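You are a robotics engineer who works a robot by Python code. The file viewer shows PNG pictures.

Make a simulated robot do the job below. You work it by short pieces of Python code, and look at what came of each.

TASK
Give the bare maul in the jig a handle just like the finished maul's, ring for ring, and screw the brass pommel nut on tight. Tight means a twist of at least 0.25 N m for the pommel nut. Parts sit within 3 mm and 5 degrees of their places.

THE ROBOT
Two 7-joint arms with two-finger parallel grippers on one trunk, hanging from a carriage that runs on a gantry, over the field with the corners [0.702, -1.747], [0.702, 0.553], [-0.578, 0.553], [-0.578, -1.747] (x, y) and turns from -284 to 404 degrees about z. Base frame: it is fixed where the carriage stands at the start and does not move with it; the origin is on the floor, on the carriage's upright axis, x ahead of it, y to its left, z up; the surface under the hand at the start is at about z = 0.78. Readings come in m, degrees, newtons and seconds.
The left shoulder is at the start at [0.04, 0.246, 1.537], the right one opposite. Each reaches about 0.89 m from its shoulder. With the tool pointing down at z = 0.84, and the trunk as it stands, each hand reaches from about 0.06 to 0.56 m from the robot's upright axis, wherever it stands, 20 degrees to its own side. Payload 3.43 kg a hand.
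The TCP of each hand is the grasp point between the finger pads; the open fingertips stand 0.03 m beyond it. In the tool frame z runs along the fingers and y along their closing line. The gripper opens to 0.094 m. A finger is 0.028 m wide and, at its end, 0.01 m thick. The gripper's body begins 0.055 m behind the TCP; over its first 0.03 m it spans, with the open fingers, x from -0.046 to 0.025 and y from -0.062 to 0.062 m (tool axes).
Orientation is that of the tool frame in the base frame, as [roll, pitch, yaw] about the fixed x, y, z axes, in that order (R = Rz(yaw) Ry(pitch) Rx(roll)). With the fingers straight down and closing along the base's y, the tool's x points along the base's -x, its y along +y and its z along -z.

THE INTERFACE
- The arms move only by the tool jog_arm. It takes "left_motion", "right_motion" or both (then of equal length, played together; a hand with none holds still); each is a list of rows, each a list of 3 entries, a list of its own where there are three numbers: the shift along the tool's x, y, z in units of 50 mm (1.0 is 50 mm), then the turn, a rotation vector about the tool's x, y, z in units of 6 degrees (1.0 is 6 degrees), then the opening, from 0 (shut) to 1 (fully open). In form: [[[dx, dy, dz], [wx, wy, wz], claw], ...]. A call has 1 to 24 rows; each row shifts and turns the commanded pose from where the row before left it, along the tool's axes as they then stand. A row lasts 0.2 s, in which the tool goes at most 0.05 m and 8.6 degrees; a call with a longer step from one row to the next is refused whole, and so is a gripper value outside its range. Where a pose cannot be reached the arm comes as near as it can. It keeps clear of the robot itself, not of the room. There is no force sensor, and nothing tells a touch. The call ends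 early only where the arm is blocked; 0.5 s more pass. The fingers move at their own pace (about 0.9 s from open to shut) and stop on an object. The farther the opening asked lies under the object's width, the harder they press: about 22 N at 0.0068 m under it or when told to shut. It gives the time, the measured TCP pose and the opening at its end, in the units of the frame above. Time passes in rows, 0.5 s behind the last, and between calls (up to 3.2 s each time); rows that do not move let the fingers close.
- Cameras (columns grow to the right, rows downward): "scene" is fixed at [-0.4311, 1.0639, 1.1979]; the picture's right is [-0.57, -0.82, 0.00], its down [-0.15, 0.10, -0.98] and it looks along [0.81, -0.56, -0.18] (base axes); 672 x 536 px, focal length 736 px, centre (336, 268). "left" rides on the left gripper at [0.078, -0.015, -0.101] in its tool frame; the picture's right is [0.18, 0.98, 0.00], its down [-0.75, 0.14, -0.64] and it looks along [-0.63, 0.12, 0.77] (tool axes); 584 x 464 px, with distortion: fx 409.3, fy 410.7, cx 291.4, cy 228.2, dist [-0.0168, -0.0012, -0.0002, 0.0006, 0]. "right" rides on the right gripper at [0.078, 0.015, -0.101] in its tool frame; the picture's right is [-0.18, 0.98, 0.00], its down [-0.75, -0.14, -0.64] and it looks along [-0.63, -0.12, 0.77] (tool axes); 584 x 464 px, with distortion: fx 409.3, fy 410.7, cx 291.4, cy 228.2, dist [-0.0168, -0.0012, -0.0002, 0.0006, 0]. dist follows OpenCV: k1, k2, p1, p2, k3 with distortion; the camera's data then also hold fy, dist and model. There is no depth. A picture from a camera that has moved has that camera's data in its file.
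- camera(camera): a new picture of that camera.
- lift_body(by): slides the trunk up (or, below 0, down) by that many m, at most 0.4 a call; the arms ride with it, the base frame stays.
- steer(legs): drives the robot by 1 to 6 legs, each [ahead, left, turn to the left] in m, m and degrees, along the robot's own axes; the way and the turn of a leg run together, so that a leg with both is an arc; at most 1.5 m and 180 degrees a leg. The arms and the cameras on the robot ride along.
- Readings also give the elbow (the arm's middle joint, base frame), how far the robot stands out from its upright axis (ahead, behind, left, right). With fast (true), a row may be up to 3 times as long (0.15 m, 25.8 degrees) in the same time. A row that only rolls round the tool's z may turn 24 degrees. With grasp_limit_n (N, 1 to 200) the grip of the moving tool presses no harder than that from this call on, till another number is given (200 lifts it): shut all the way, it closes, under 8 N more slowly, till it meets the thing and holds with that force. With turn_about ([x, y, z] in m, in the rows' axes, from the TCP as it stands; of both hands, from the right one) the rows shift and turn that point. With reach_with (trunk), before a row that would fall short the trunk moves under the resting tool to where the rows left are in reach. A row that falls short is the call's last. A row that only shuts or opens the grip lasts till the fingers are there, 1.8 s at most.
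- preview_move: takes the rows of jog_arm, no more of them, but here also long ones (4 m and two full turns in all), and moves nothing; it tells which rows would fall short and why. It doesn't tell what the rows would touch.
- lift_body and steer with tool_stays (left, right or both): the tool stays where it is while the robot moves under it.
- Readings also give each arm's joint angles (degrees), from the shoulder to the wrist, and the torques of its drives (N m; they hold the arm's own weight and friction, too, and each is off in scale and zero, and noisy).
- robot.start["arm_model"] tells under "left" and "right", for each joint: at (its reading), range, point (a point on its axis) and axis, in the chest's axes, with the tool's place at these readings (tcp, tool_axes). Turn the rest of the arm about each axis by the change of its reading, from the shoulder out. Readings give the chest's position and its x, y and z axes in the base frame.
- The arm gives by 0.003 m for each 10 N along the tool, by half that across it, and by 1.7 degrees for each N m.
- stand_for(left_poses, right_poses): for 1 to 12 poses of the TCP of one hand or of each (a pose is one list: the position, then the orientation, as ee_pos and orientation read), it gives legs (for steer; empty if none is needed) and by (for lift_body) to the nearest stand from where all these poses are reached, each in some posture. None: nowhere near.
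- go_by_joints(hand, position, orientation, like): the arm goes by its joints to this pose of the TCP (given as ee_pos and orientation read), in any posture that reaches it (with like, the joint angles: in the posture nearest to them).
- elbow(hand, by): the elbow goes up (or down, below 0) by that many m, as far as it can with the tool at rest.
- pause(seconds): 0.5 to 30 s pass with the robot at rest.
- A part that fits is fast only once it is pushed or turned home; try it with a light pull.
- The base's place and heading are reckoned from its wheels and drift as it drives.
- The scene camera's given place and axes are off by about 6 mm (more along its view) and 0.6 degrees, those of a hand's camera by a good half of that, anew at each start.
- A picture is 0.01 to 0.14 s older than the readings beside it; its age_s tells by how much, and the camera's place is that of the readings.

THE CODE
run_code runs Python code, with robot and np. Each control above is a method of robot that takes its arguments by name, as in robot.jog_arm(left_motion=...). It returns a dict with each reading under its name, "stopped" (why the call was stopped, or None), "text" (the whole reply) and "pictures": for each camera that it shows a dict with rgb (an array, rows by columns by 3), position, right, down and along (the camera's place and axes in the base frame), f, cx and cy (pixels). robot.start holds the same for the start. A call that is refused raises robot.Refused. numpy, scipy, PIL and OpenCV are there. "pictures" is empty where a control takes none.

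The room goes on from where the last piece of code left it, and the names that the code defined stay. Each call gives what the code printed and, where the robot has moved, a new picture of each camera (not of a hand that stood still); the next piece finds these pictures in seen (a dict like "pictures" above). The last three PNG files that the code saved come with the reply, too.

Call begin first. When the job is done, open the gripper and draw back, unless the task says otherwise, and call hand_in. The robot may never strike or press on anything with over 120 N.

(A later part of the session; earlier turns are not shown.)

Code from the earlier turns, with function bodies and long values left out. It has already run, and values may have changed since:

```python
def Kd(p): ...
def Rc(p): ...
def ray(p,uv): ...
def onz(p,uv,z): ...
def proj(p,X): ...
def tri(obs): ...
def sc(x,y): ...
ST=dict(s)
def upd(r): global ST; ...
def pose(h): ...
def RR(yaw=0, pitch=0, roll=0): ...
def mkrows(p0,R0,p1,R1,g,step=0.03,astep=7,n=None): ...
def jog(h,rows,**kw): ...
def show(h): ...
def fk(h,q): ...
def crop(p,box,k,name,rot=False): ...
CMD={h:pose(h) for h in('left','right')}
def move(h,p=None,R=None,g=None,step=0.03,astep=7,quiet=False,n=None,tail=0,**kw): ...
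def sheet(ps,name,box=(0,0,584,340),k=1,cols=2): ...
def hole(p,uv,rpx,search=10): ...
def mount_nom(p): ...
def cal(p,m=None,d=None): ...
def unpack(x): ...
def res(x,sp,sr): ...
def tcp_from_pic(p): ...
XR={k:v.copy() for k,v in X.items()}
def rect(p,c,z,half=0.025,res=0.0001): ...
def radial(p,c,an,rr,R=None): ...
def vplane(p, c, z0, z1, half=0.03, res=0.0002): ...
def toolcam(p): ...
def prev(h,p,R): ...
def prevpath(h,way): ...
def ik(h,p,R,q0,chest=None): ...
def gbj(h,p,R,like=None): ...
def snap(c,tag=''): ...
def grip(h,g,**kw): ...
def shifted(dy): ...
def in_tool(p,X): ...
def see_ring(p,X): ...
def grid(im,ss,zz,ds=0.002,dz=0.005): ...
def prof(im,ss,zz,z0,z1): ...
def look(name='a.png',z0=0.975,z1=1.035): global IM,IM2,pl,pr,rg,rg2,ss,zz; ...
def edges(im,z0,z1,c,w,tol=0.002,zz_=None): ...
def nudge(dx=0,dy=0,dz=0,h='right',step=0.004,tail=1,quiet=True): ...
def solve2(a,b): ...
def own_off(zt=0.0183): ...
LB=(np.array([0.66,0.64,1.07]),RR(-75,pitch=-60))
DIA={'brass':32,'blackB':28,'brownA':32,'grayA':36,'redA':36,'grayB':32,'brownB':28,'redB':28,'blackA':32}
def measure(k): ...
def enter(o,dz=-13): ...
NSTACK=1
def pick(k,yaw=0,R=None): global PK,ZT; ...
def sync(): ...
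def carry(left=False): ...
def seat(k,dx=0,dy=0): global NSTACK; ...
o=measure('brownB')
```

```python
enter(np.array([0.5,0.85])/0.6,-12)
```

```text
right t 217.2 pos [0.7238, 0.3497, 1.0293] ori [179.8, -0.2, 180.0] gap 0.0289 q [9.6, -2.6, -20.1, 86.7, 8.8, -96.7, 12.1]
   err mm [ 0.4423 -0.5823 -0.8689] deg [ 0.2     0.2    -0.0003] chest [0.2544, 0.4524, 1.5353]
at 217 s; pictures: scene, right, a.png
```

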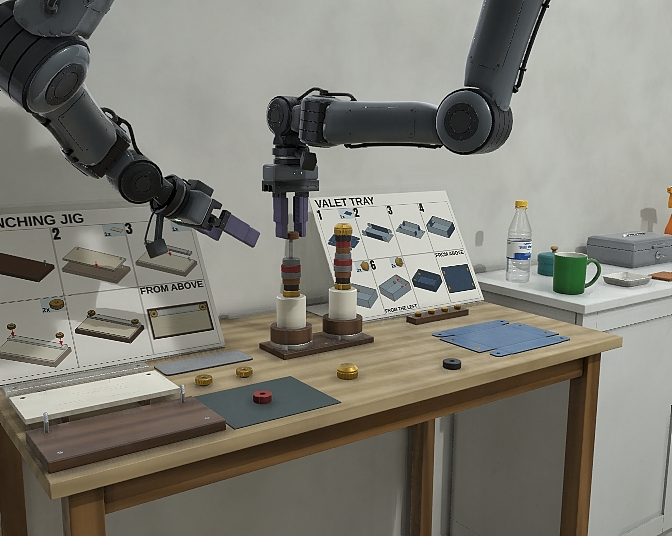

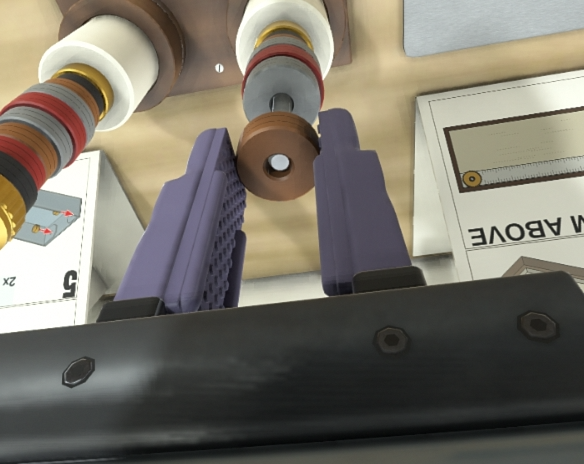

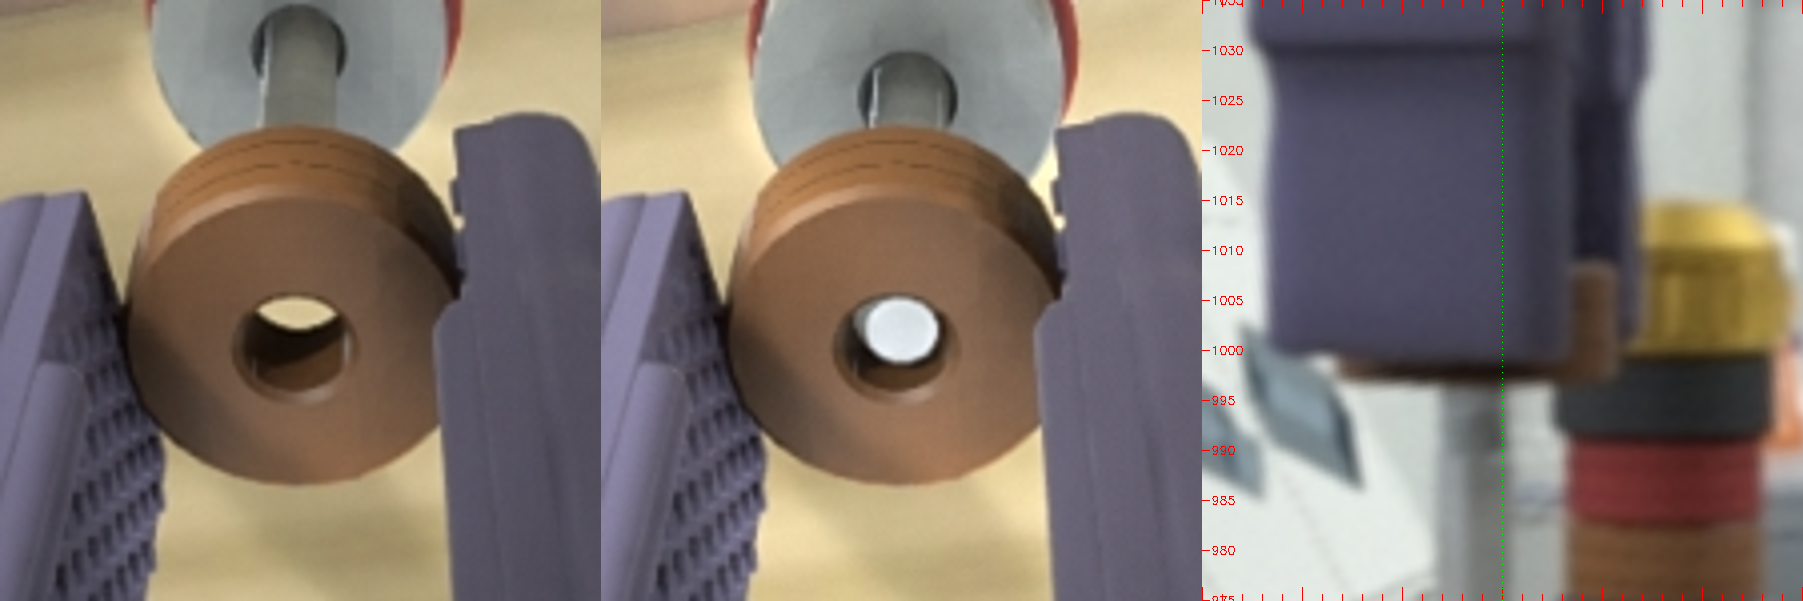

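```python
seat('brownB',-0.3,0.2)
move('left',*LB,quiet=True)
move('right',[0.62,0.38,1.04],quiet=True)
g=XR['redB']
prevpath('right',[([0.53,0.50,0.92],RR(0)),([g[0],g[1],0.86],RR(0)),([g[0],g[1],0.812],RR(0))])
move('right',[0.53,0.50,0.92],quiet=True,tail=1); sync()
pick('redB',0)
```

```text
right t 219.4 pos [0.7219, 0.3503, 0.9948] ori [179.8, -0.1, 180.0] gap 0.0289 q [9.4, -3.3, -19.4, 81.3, 8.5, -91.3, 11.7]
   err mm [-1.1577 -0.1823 -0.7055] deg [ 0.2     0.1    -0.0002] chest [0.2544, 0.4524, 1.5353]
5 every row is in reach
seen [0.515  0.531  0.7953] shift [ 0.4437 -0.48    0.    ] [8.5985 9.4475]
STOPPED: stopped in row 5 (right hand): the arm was blocked (arm near the robot's body); the commanded pose is now the measured one
["stopped in row 5 (right hand): the arm was blocked (arm near the robot's body); the commanded pose is now the measured one"]
right t 229.2 pos [0.5155, 0.5303, 0.8316] ori [179.9, 0.0, 179.9] gap 0.0517 q [2.1, -9.1, -51.4, 55.9, 9.0, -63.9, 44.4]
   err mm [ 1.5407 -0.9274 10.3198] deg [ 0.1    -0.0001 -0.1   ] chest [0.2544, 0.4524, 1.5354]
Traceback (most recent call last):
  File "code49", line 8, in <module>
    pick('redB',0)
    ~~~~^^^^^^^^^^
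  File "code35", line 25, in pick
    move('right',[W[0]-e[0]/2,W[1]-e[1]/2,b[2]+0.026],tail=1,step=0.012,quiet=True)
    ~~~~^^^^^^^^^^^^^^^^^^^^^^^^^^^^^^^^^^^^^^^^^^^^^^^^^^^^^^^^^^^^^^^^^^^^^^^^^^^
  File "code8", line 16, in move
    if bad: raise RuntimeError('move fell short')
            ^^^^^^^^^^^^^^^^^^^^^^^^^^^^^^^^^^^^^
RuntimeError: move fell short
at 229 s; pictures: scene, right, left, b.png
```

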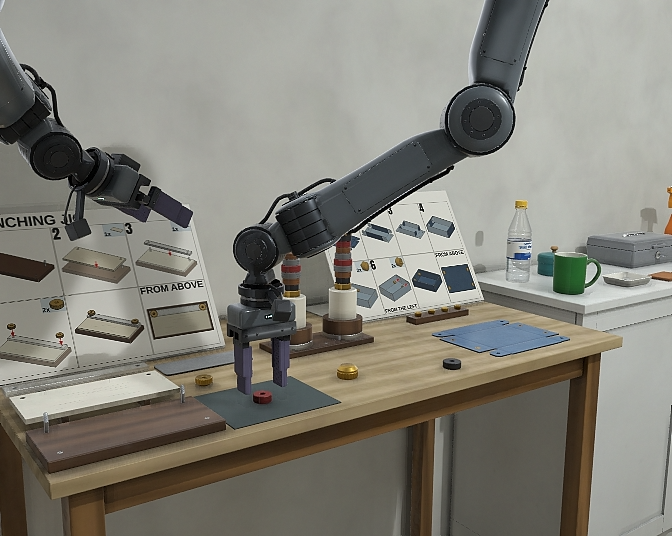

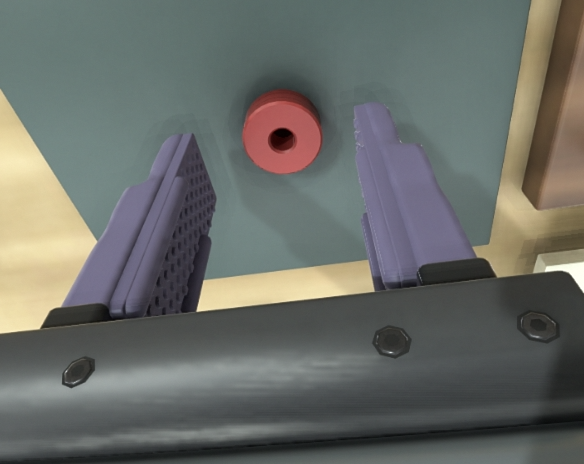

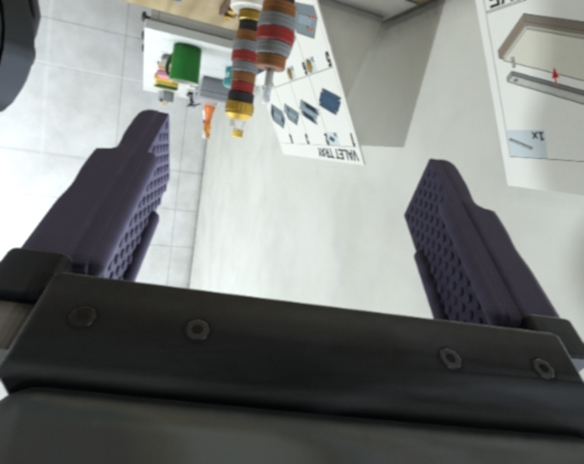

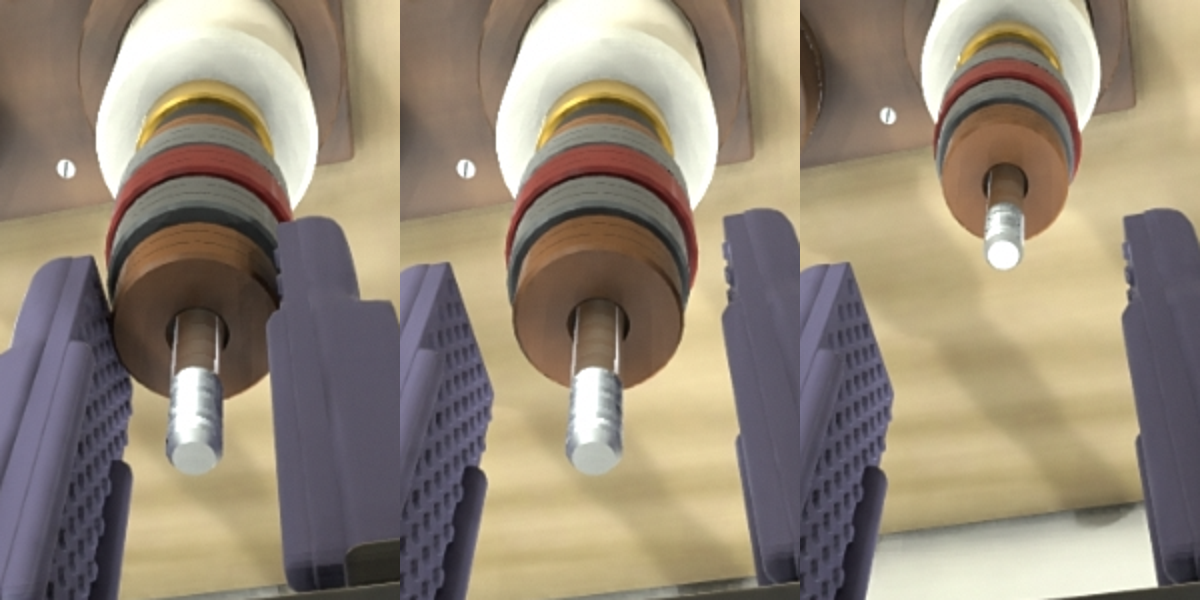

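```python
print(ST['right_joint torques'],ST['right_elbow'])
nudge(0,0,25,step=0.01)
print(ST['right_joint torques'],ST['right_elbow']); show('right')
r=upd(robot.elbow(hand='right',by=0.025)); print(r['text'])
```

```text
[5.65, -11.36, -0.17, 7.62, -0.03, 0.05, -0.02] [0.3254, 0.2849, 1.21]
[6.08, -10.62, -0.89, 7.98, 0.04, 0.09, -0.05] [0.3176, 0.2695, 1.2001]
right t 230.3 pos [0.5161, 0.5304, 0.8572] ori [179.8, 0.0, 179.9] gap 0.0517 q [0.6, -6.9, -52.4, 63.5, 10.2, -69.0, 43.8]
t: 231.8
left_ee_pos: [0.6597, 0.6389, 1.0728]
left_orientation: [179.5, 60.2, 104.5]
left_finger_gap: 0.0938
left_joint angles: [10.5, 53.3, -40.1, 96.5, -40.9, 16.1, 23.5]
left_joint torques: [8.41, 9.58, 4.59, 5.17, 0.76, 0.82, 0.03]
left_elbow: [0.3521, 0.9584, 1.3243]
right_ee_pos: [0.5164, 0.5306, 0.8563]
right_orientation: [179.9, 0.2, 180.0]
right_finger_gap: 0.0517
right_joint angles: [21.3, -1.5, -75.1, 58.3, -41.2, -58.6, 111.4]
right_joint torques: [9.29, -8.95, 3.72, 6.82, 0.0, 0.18, -0.06]
right_elbow: [0.427, 0.2469, 1.2229]
trunk travel left (down, up): [-0.689, 0.092]
robot x, y, heading: [0.25, 0.4528, 0.6]
stands out: [0.472, 0.094, 0.588, 0.307]
chest position: [0.2547, 0.4525, 1.5352]
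chest axes: [[1.0, 0.0087, 0.0004], [-0.0087, 1.0, 0.0001], [-0.0004, -0.0001, 1.0]]
at 232 s; pictures: scene, right
```

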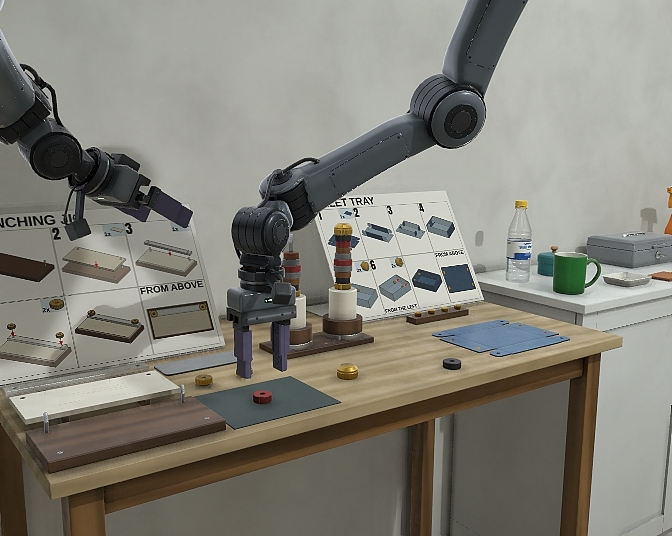

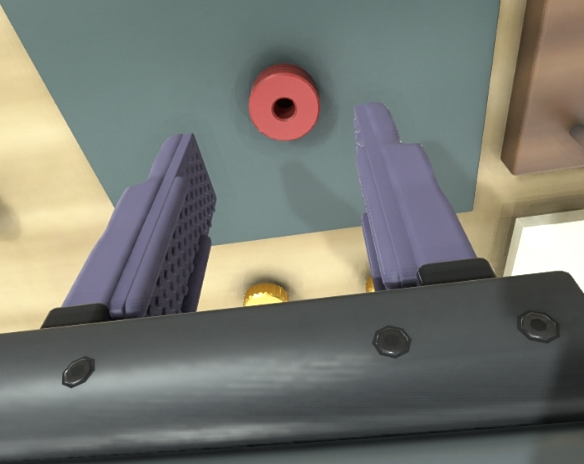

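```python
CMD['right']=pose('right')
pick('redB',0); show('right')
```

```text
seen [0.5136 0.5322 0.7953] shift [-0.9778  0.7345  0.    ] [8.4132 9.2482]
d [ 1.9823 -1.1925 -8.65  ]
in tool [-0.7587 -0.0563 18.4673] [8.05   9.3336]
gap 0.0295 0.0295
right t 237.7 pos [0.5138, 0.5315, 0.8634] ori [-179.9, -0.1, 179.9] gap 0.0295 q [20.9, -1.4, -73.9, 59.3, -42.5, -59.9, 111.7]
at 238 s; pictures: scene, right, c.png
```

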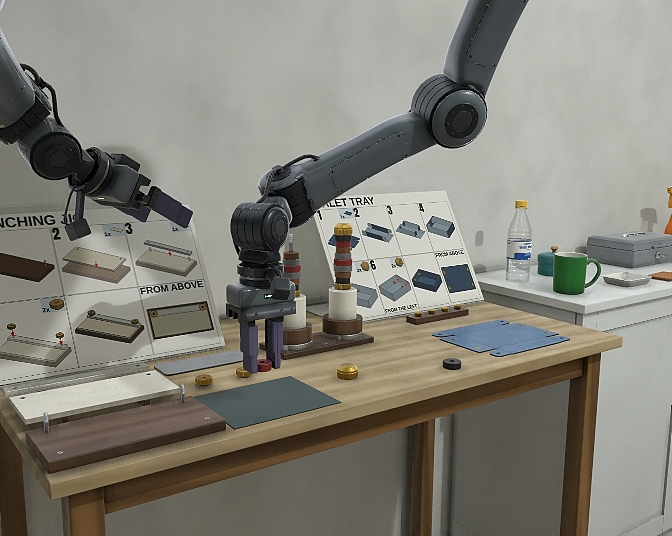

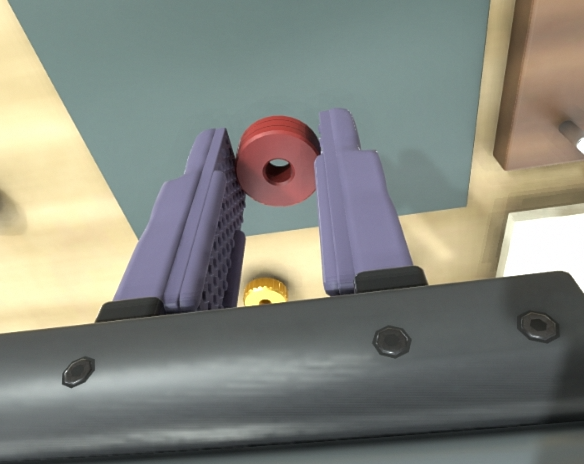

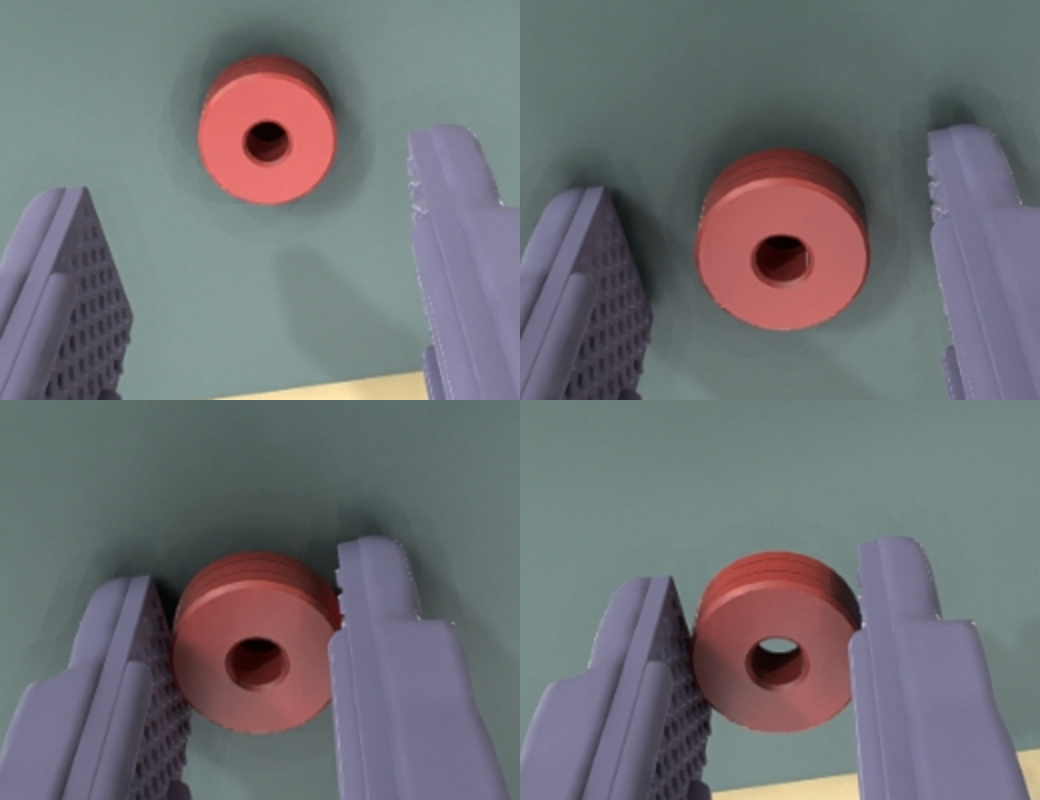

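```python
carry(left=True); o=measure('redB'); show('right')
```

```text
ring in tool [-1.2791 -0.886  18.4673]
d [  1.5385  -1.1951 -10.9927]
d [-0.6478  0.9354 -4.4479]
tcp [0.722  0.3539 1.0412] gap 0.0295
left: rod -2.45 9.9 ring -2.20 30.4 underside 1.0124 | own: hole -2.93 rod -1.35 8.1 | offset [-0.6274  2.0477] | by readings [1.347  2.5159]
right t 246.7 pos [0.7225, 0.3538, 1.0407] ori [-180.0, -0.1, 179.8] gap 0.0295 q [64.2, 21.1, -92.4, 78.5, -73.2, -21.0, 145.4]
at 247 s; pictures: scene, right, left, a.png
```

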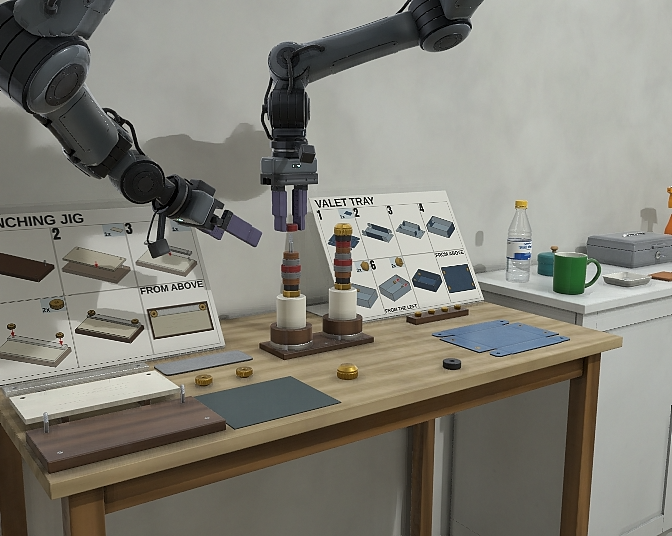

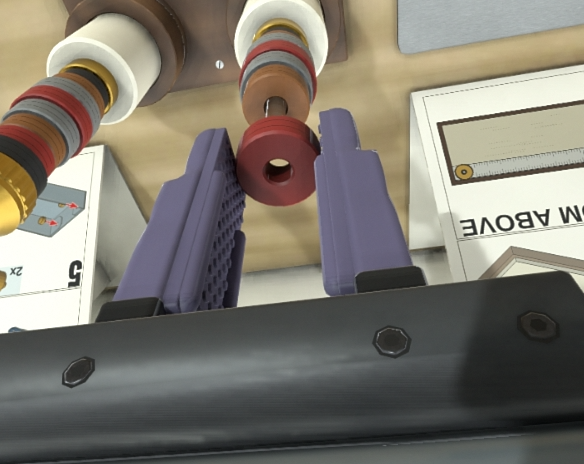

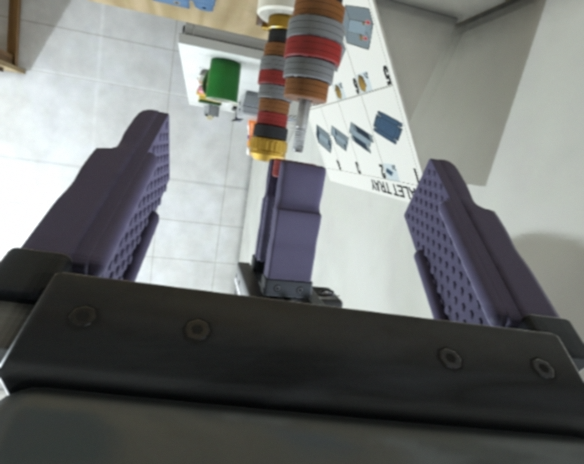

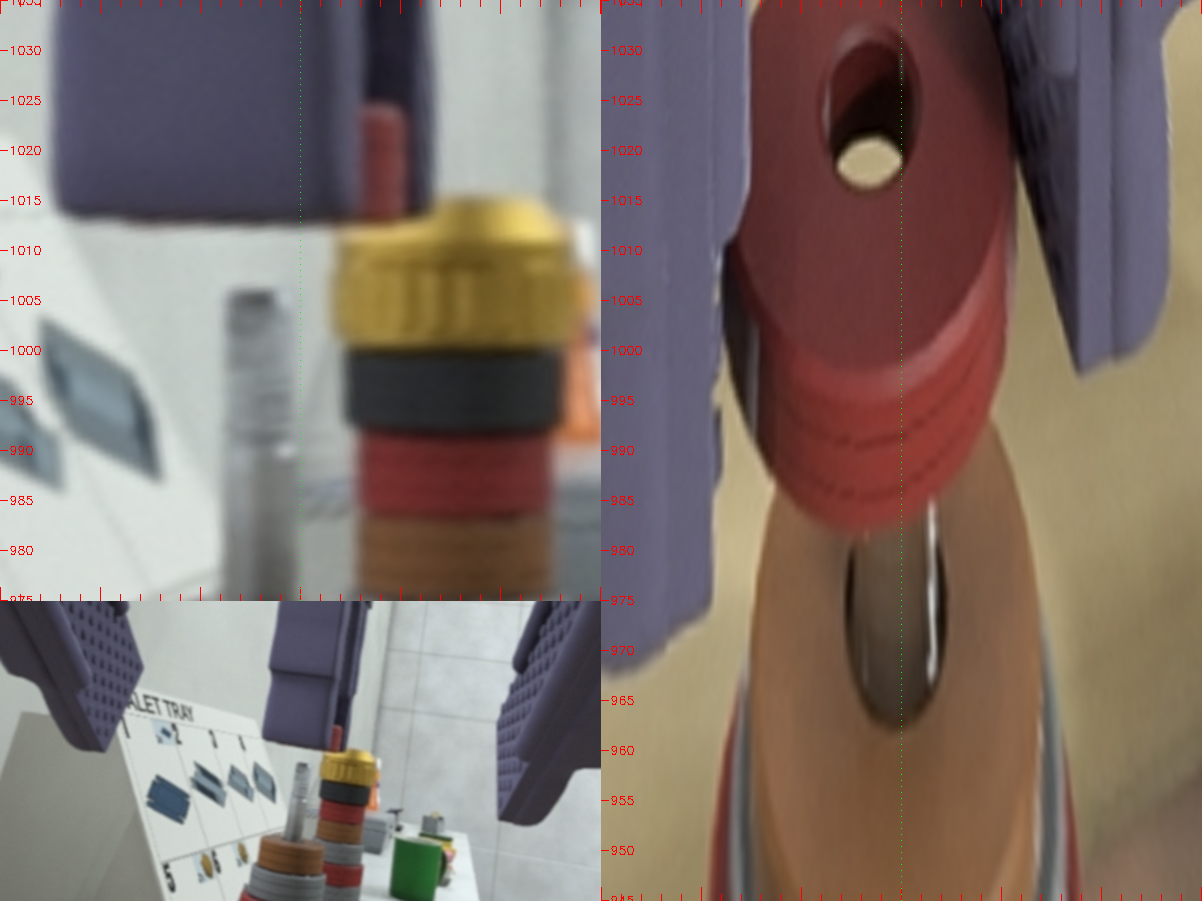

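```python
nudge(1.2,-2.8,-2.5,tail=2); look()
```

```text
tcp [0.7233 0.3504 1.0393] gap 0.0295
at 247 s; pictures: scene, right, a.png
```

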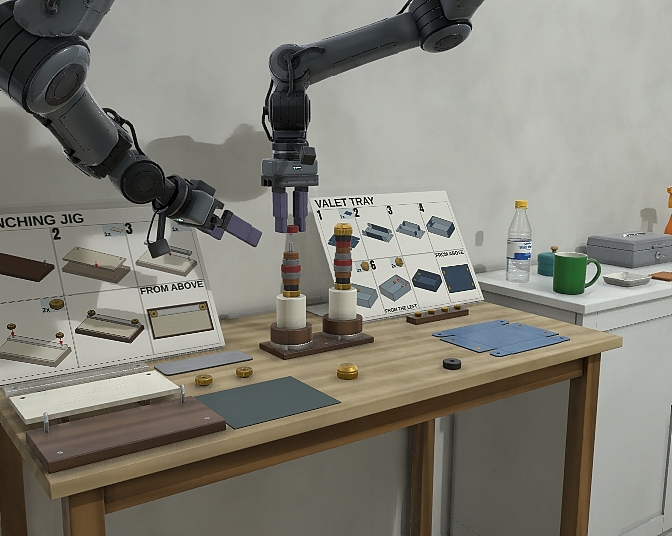

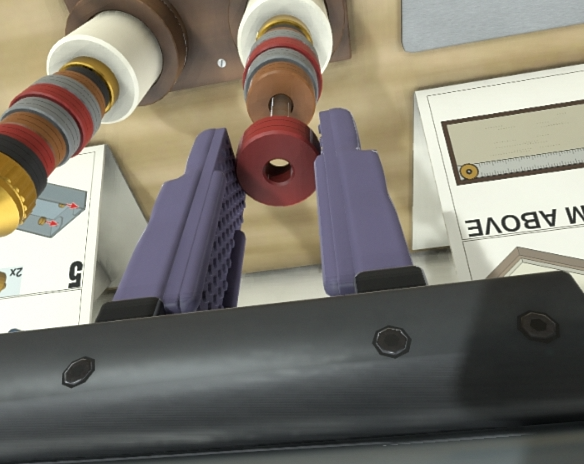

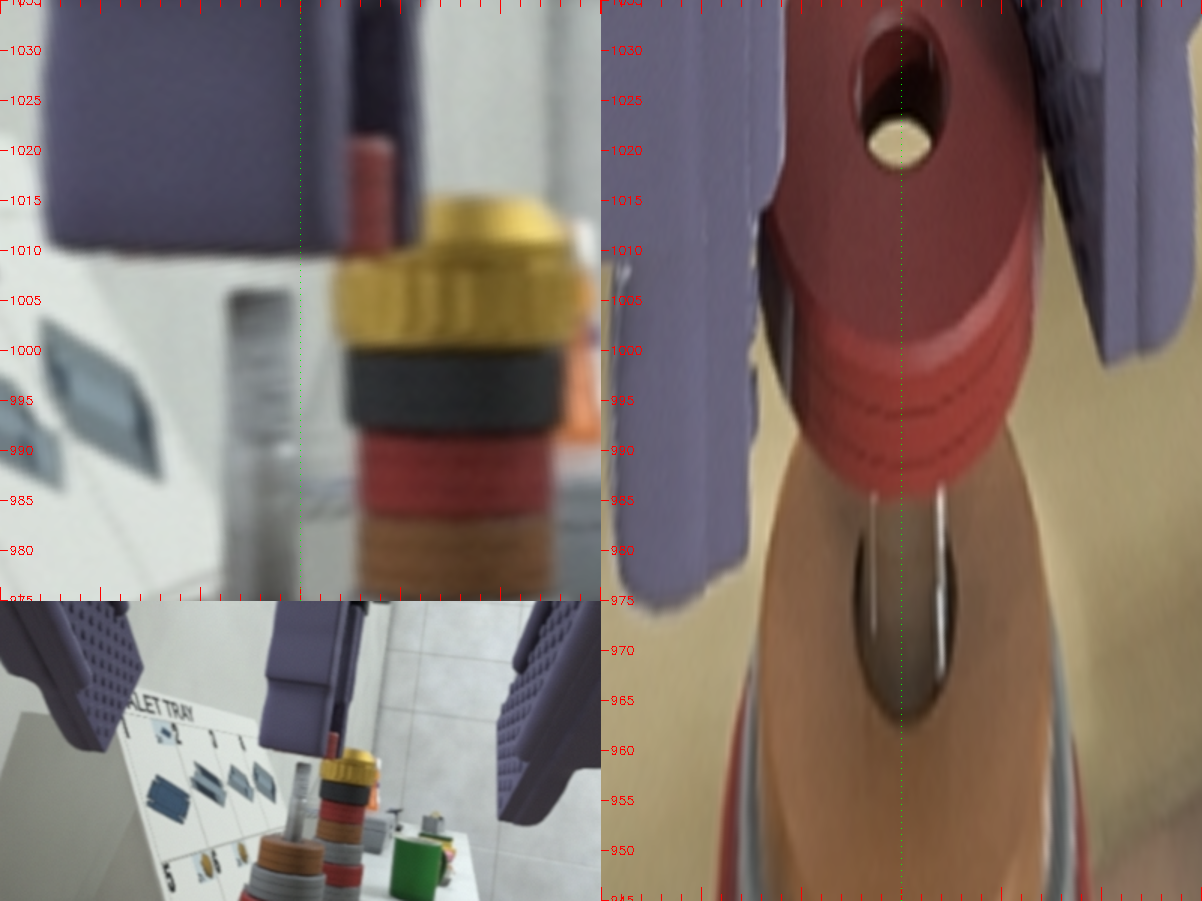

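```python
enter(np.array([0.6,0.5])/0.6,-12)
```

```text
right t 249.6 pos [0.7216, 0.3503, 1.0256] ori [-180.0, -0.1, 179.8] gap 0.0295 q [63.0, 20.8, -93.0, 76.4, -71.3, -21.3, 143.3]
   err mm [-0.5116  2.4737 -2.4594] deg [ 0.0002  0.1    -0.2   ] chest [0.2544, 0.4524, 1.5352]
at 250 s; pictures: scene, right, a.png
```

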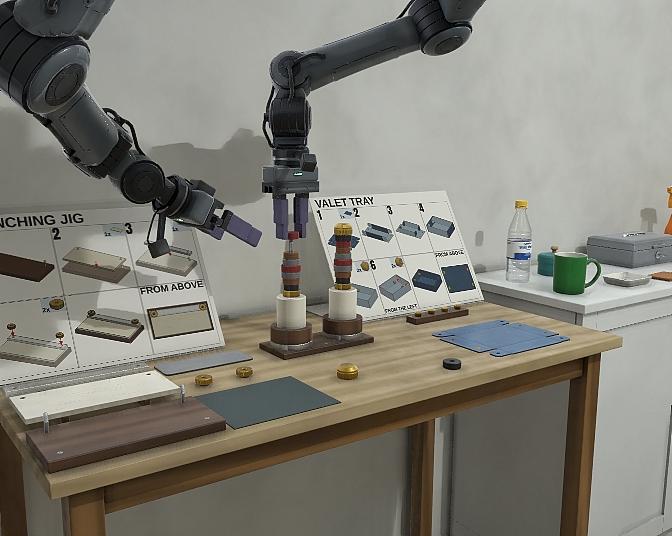

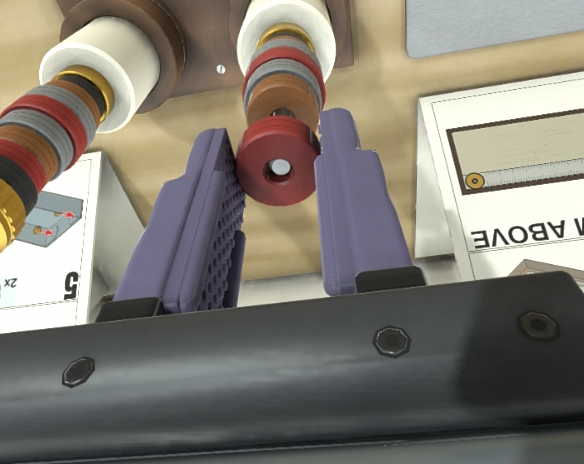

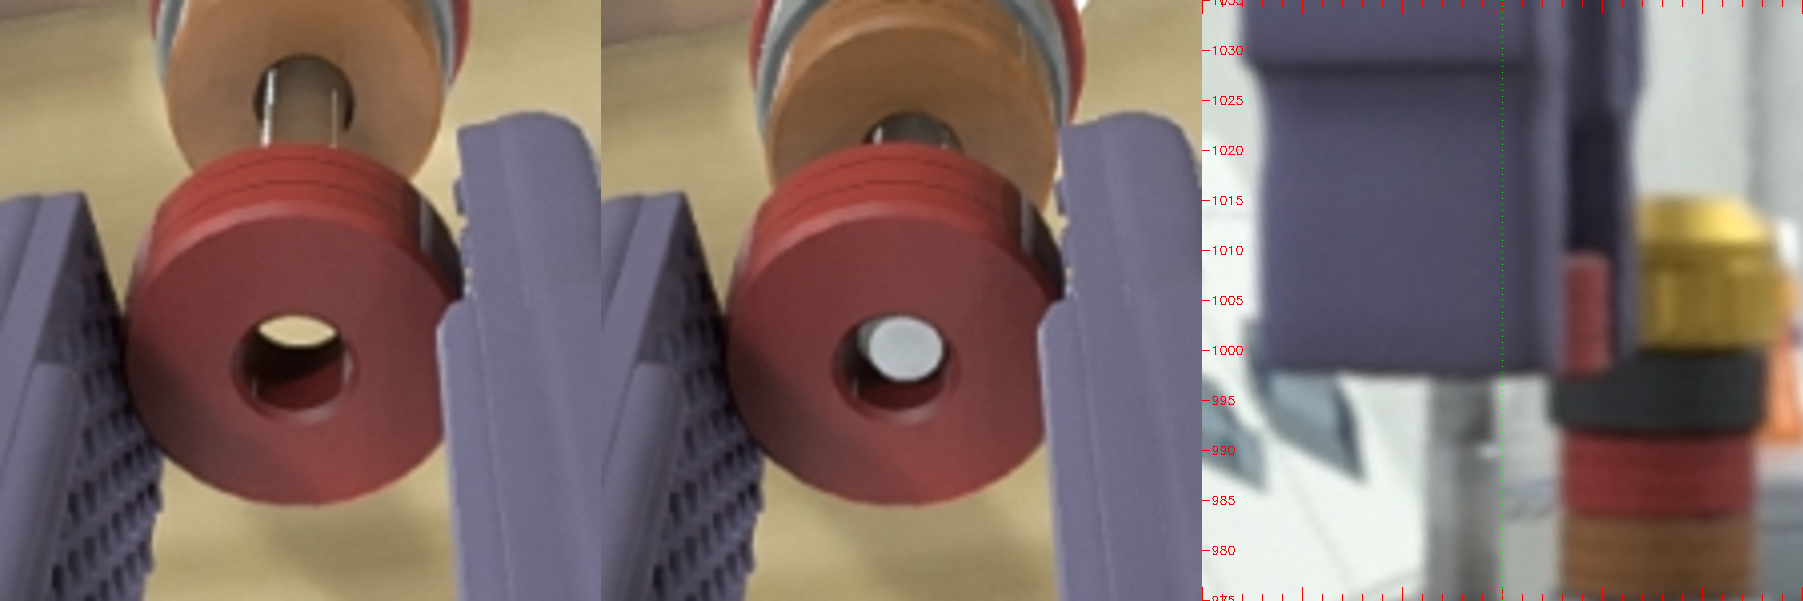

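```python
seat('redB',0,0.5)
move('right',[0.62,0.32,1.05],quiet=True)
move('right',[0.56,0.26,0.98],quiet=True); show('right'); print(ST['right_elbow'])
q,e,el=ik('right',np.array([0.56,0.26,0.98]),RR(0),np.array([-18,3,-12,108,0,-90,12.])); print(q,e,el)
r=upd(robot.elbow(hand='right',by=float(el[2]-ST['right_elbow'][2]))); show('right'); print(ST['right_elbow'])
```

```text
right t 251.2 pos [0.7221, 0.3498, 1.0076] ori [-180.0, -0.1, 179.8] gap 0.0295 q [61.5, 19.8, -93.7, 73.1, -68.8, -21.5, 140.9]
   err mm [-0.0116  1.4737 -0.9172] deg [ 0.0002  0.1    -0.2   ] chest [0.2544, 0.4525, 1.5352]
right t 255.9 pos [0.5608, 0.2621, 0.9813] ori [-180.0, -0.1, 179.9] gap 0.0445 q [51.5, 42.4, -98.6, 105.3, -61.3, -35.7, 146.4]
[0.5057, 0.0011, 1.3618]
[-19.8227   3.9968 -10.937  109.3695  -0.0214 -89.165   11.6673] 7.887643305001669e-05 [0.2067 0.1873 1.2065]
right t 257.7 pos [0.5611, 0.2619, 0.9812] ori [179.9, -0.2, 179.9] gap 0.0445 q [15.6, 36.2, -48.4, 101.6, -81.9, -54.1, 129.5]
[0.3946, 0.0259, 1.263]
at 258 s; pictures: scene, right, b.png
```

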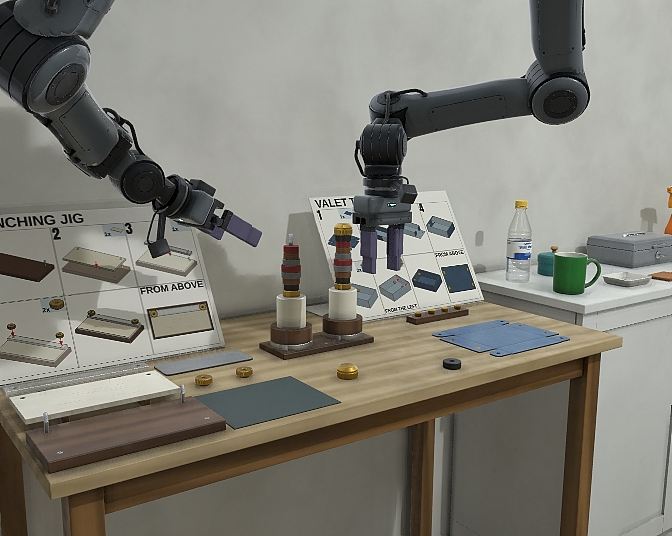

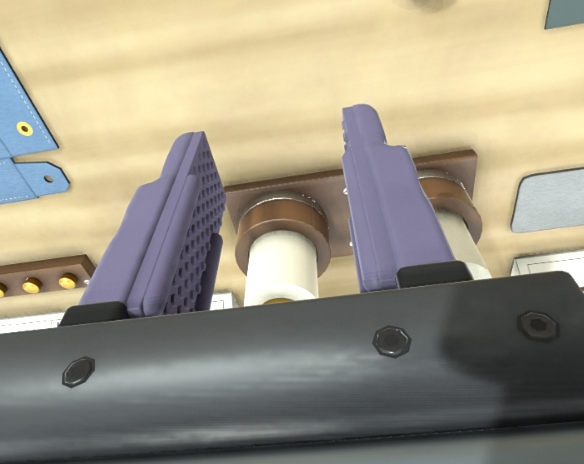

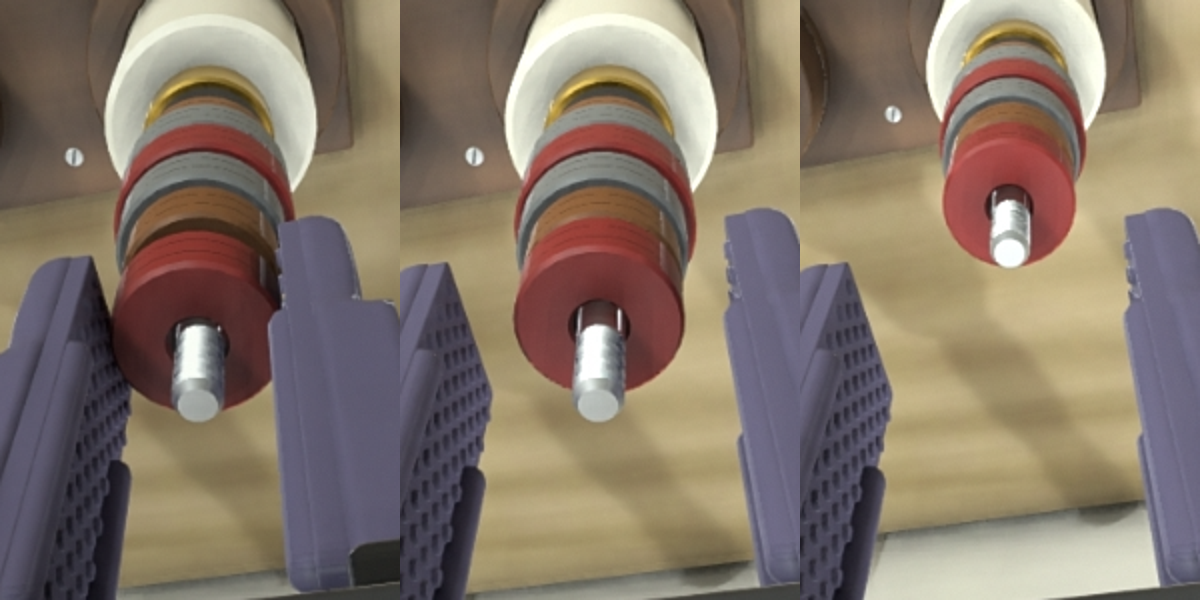

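```python
CMD['right']=pose('right')
P=np.array([0.48,0.15,0.97])
move('right',P,RR(0))
q0=np.array(ST['right_joint angles']); q,e,el=ik('right',P,RR(0),np.array([-28,5,5,115,0,-85,0.])); print(q,e,el)
print([np.round(fk('right',q0+(q-q0)*u)[0]+ST['chest position'],3).tolist() for u in np.linspace(0,1,7)])
r=gbj('right',P,RR(0),q)
```

```text
right t 259.2 pos [0.4782, 0.1529, 0.9696] ori [179.9, -0.1, 179.9] gap 0.0445 q [4.7, 61.4, -53.8, 113.6, -54.9, -44.4, 115.1]
   err mm [-1.8  2.9 -0.4] deg [ 0.1001  0.0999 -0.1001] chest [0.2525, 0.4513, 1.5367]
[-32.0354  -8.7351  15.2617 115.9725  -7.0685 -82.8483 -10.4882] 0.002583422840231939 [0.1399 0.2485 1.2357]
[[0.475, 0.149, 0.97], [0.541, 0.233, 0.985], [0.594, 0.274, 1.01], [0.625, 0.271, 1.027], [0.622, 0.234, 1.023], [0.574, 0.187, 1.0], [0.48, 0.15, 0.97]]
right t 262.4 pos [0.4795, 0.1506, 0.9696] ori [-179.9, 0.0, -180.0] gap 0.0445 q [-32.5, -8.9, 16.2, 116.2, -9.7, -82.5, -8.3]
[0.1396, 0.2467, 1.2373]
at 262 s; pictures: scene, right
```

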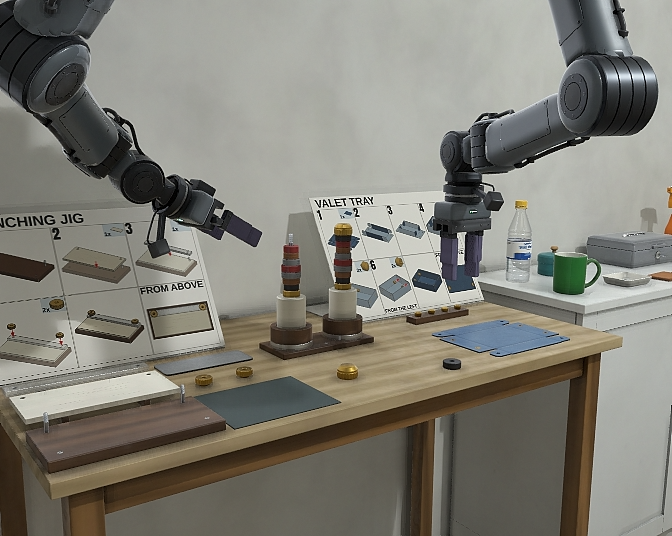

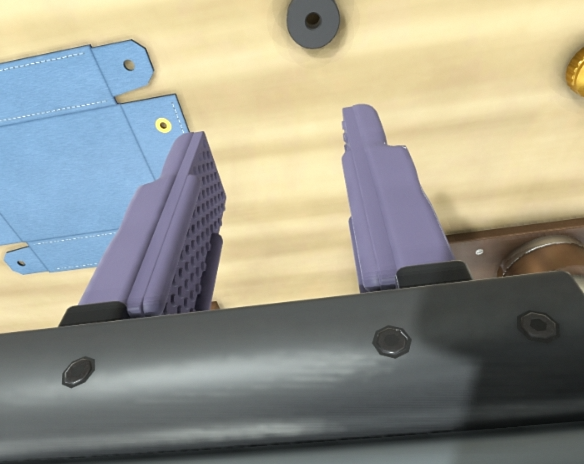

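```python
def pick(k,yaw=0,R=None,zt=0.0195):
    global ZT,PK
    b=XR[k].copy(); R=RR(yaw) if R is None else R
    move('right',[b[0],b[1],0.86],R,g=(DIA[k]+24)/94,tail=2,quiet=True,step=0.025)
    p0=snap('right','hov'); W,c,ax=see_ring(p0,b); print('seen',W,'shift',(W-b)*1000,ax)
    assert np.linalg.norm(W-b)<0.004
    e=p0['tcp']-CMD['right'][0]
    move('right',[W[0]-e[0]/2,W[1]-e[1]/2,b[2]+0.026],tail=1,step=0.012,quiet=True)
    p=snap('right','pre'); W,c,ax=see_ring(p,b); d=W+[0,0,zt]-p['tcp']; print('d',d*1000)
    assert np.linalg.norm(d[:2])<0.004 and -0.011<d[2]<-0.003
    nudge(*(d*1000),step=0.004,tail=2)
    p=snap('right','pre'); W,c,ax=see_ring(p,b); t=in_tool(p,W); print('in tool',t*1000,ax); ZT=t[2]
    assert abs(t[1])<0.003 and 0.016<t[2]<0.0215
    gap=grip('right',0.0,grasp_limit_n=14); p1=snap('right','closed'); PK=p1
    nudge(0,0,50,step=0.015); p2=snap('right','lifted'); print('gap',gap,p2['gap'])
    sheet([p0,p,p1,p2],'c.png',(150,40,410,240),2)
pick('blackA',0)
carry(); look(); show('right')
```

```text
seen [0.4741 0.1681 0.7943] shift [-0.2756  0.6893  0.    ] [ 8.8696 10.5596]
d [-0.8497 -0.6101 -5.7006]
in tool [-1.018   0.6749 20.4612] [ 7.8828 10.6676]
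gap 0.0338 0.0338
ring in tool [-1.0372 -0.4563 20.4612]
d [-3.0167  0.8415 -8.4895]
d [ 1.1039 -1.3764 -5.9166]
tcp [0.7212 0.3514 1.0426] gap 0.0338
right t 276.3 pos [0.7214, 0.3515, 1.0429] ori [179.9, -0.1, 179.9] gap 0.0338 q [9.9, -2.0, -21.6, 89.0, 12.5, -99.0, 9.8]
at 276 s; pictures: scene, right, c.png, a.png
```

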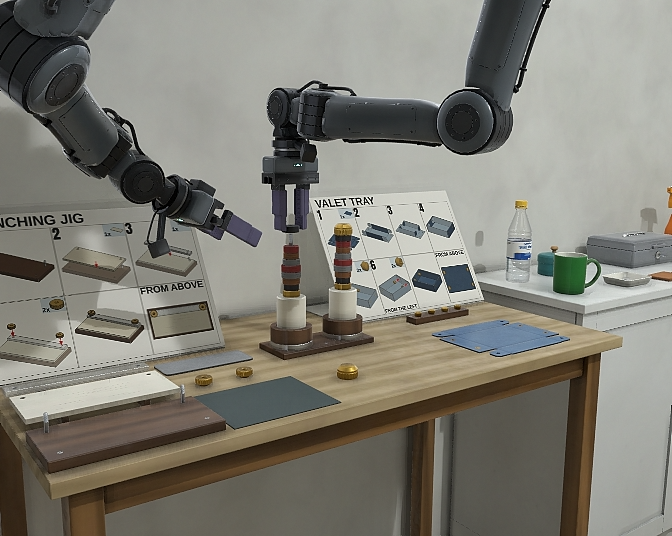

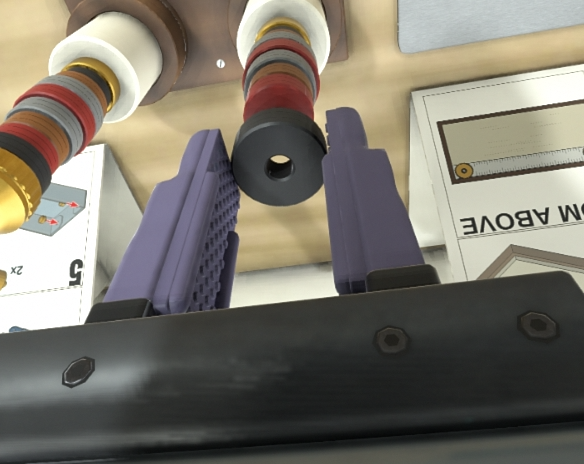

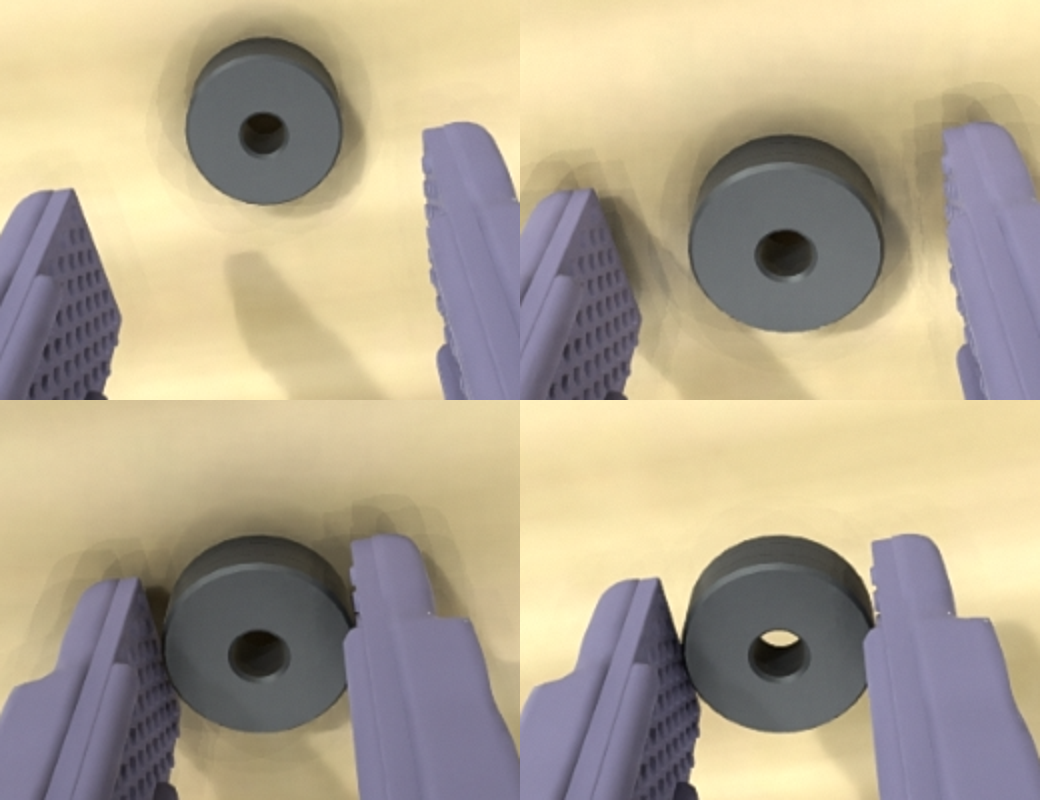

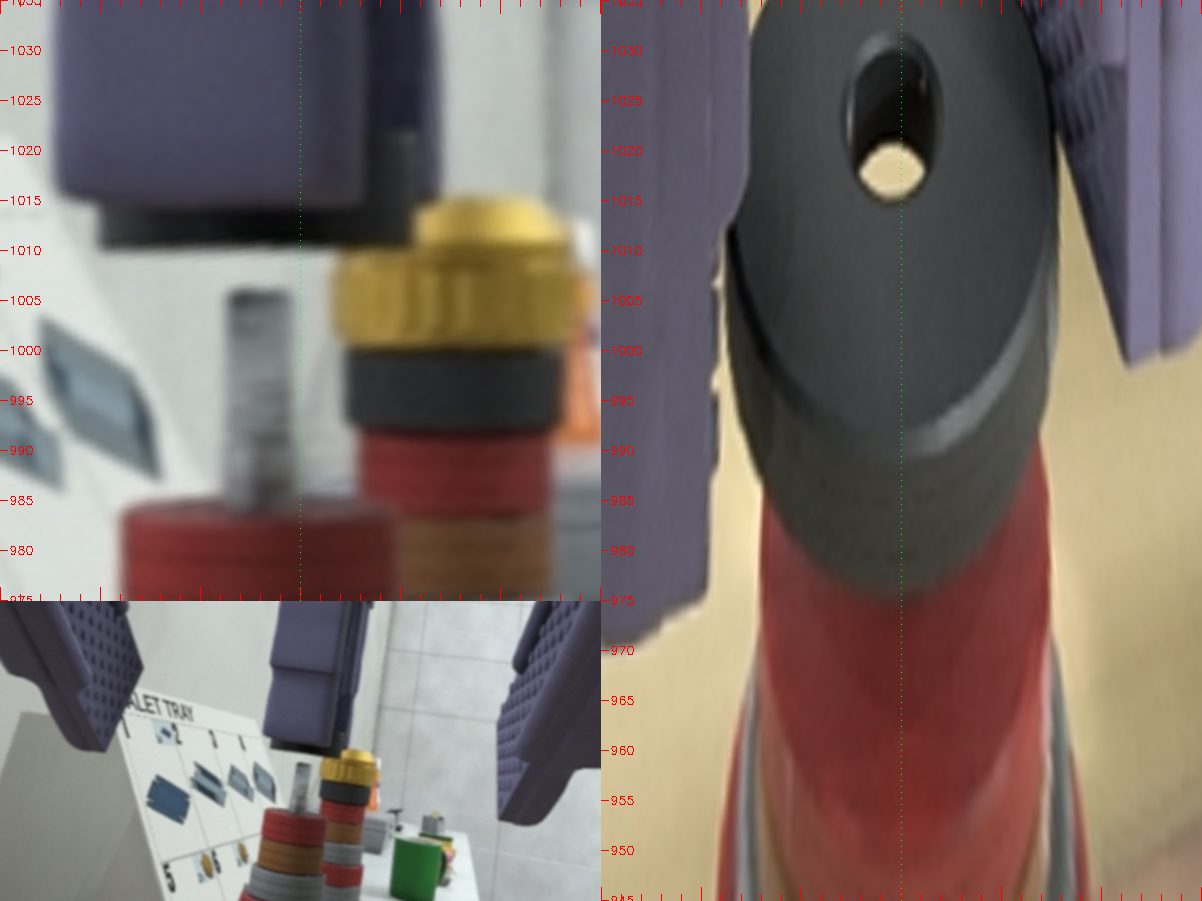

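```python
enter(np.array([0.0,1.1])/0.6,-13)
```

```text
right t 278.5 pos [0.7222, 0.3499, 1.0309] ori [179.9, -0.1, 179.9] gap 0.0338 q [9.6, -2.3, -21.2, 87.2, 12.4, -97.0, 9.5]
   err mm [3.25   0.5786 0.3061] deg [ 0.1001  0.0999 -0.1001] chest [0.2531, 0.4518, 1.5368]
at 279 s; pictures: scene, right, a.png
```

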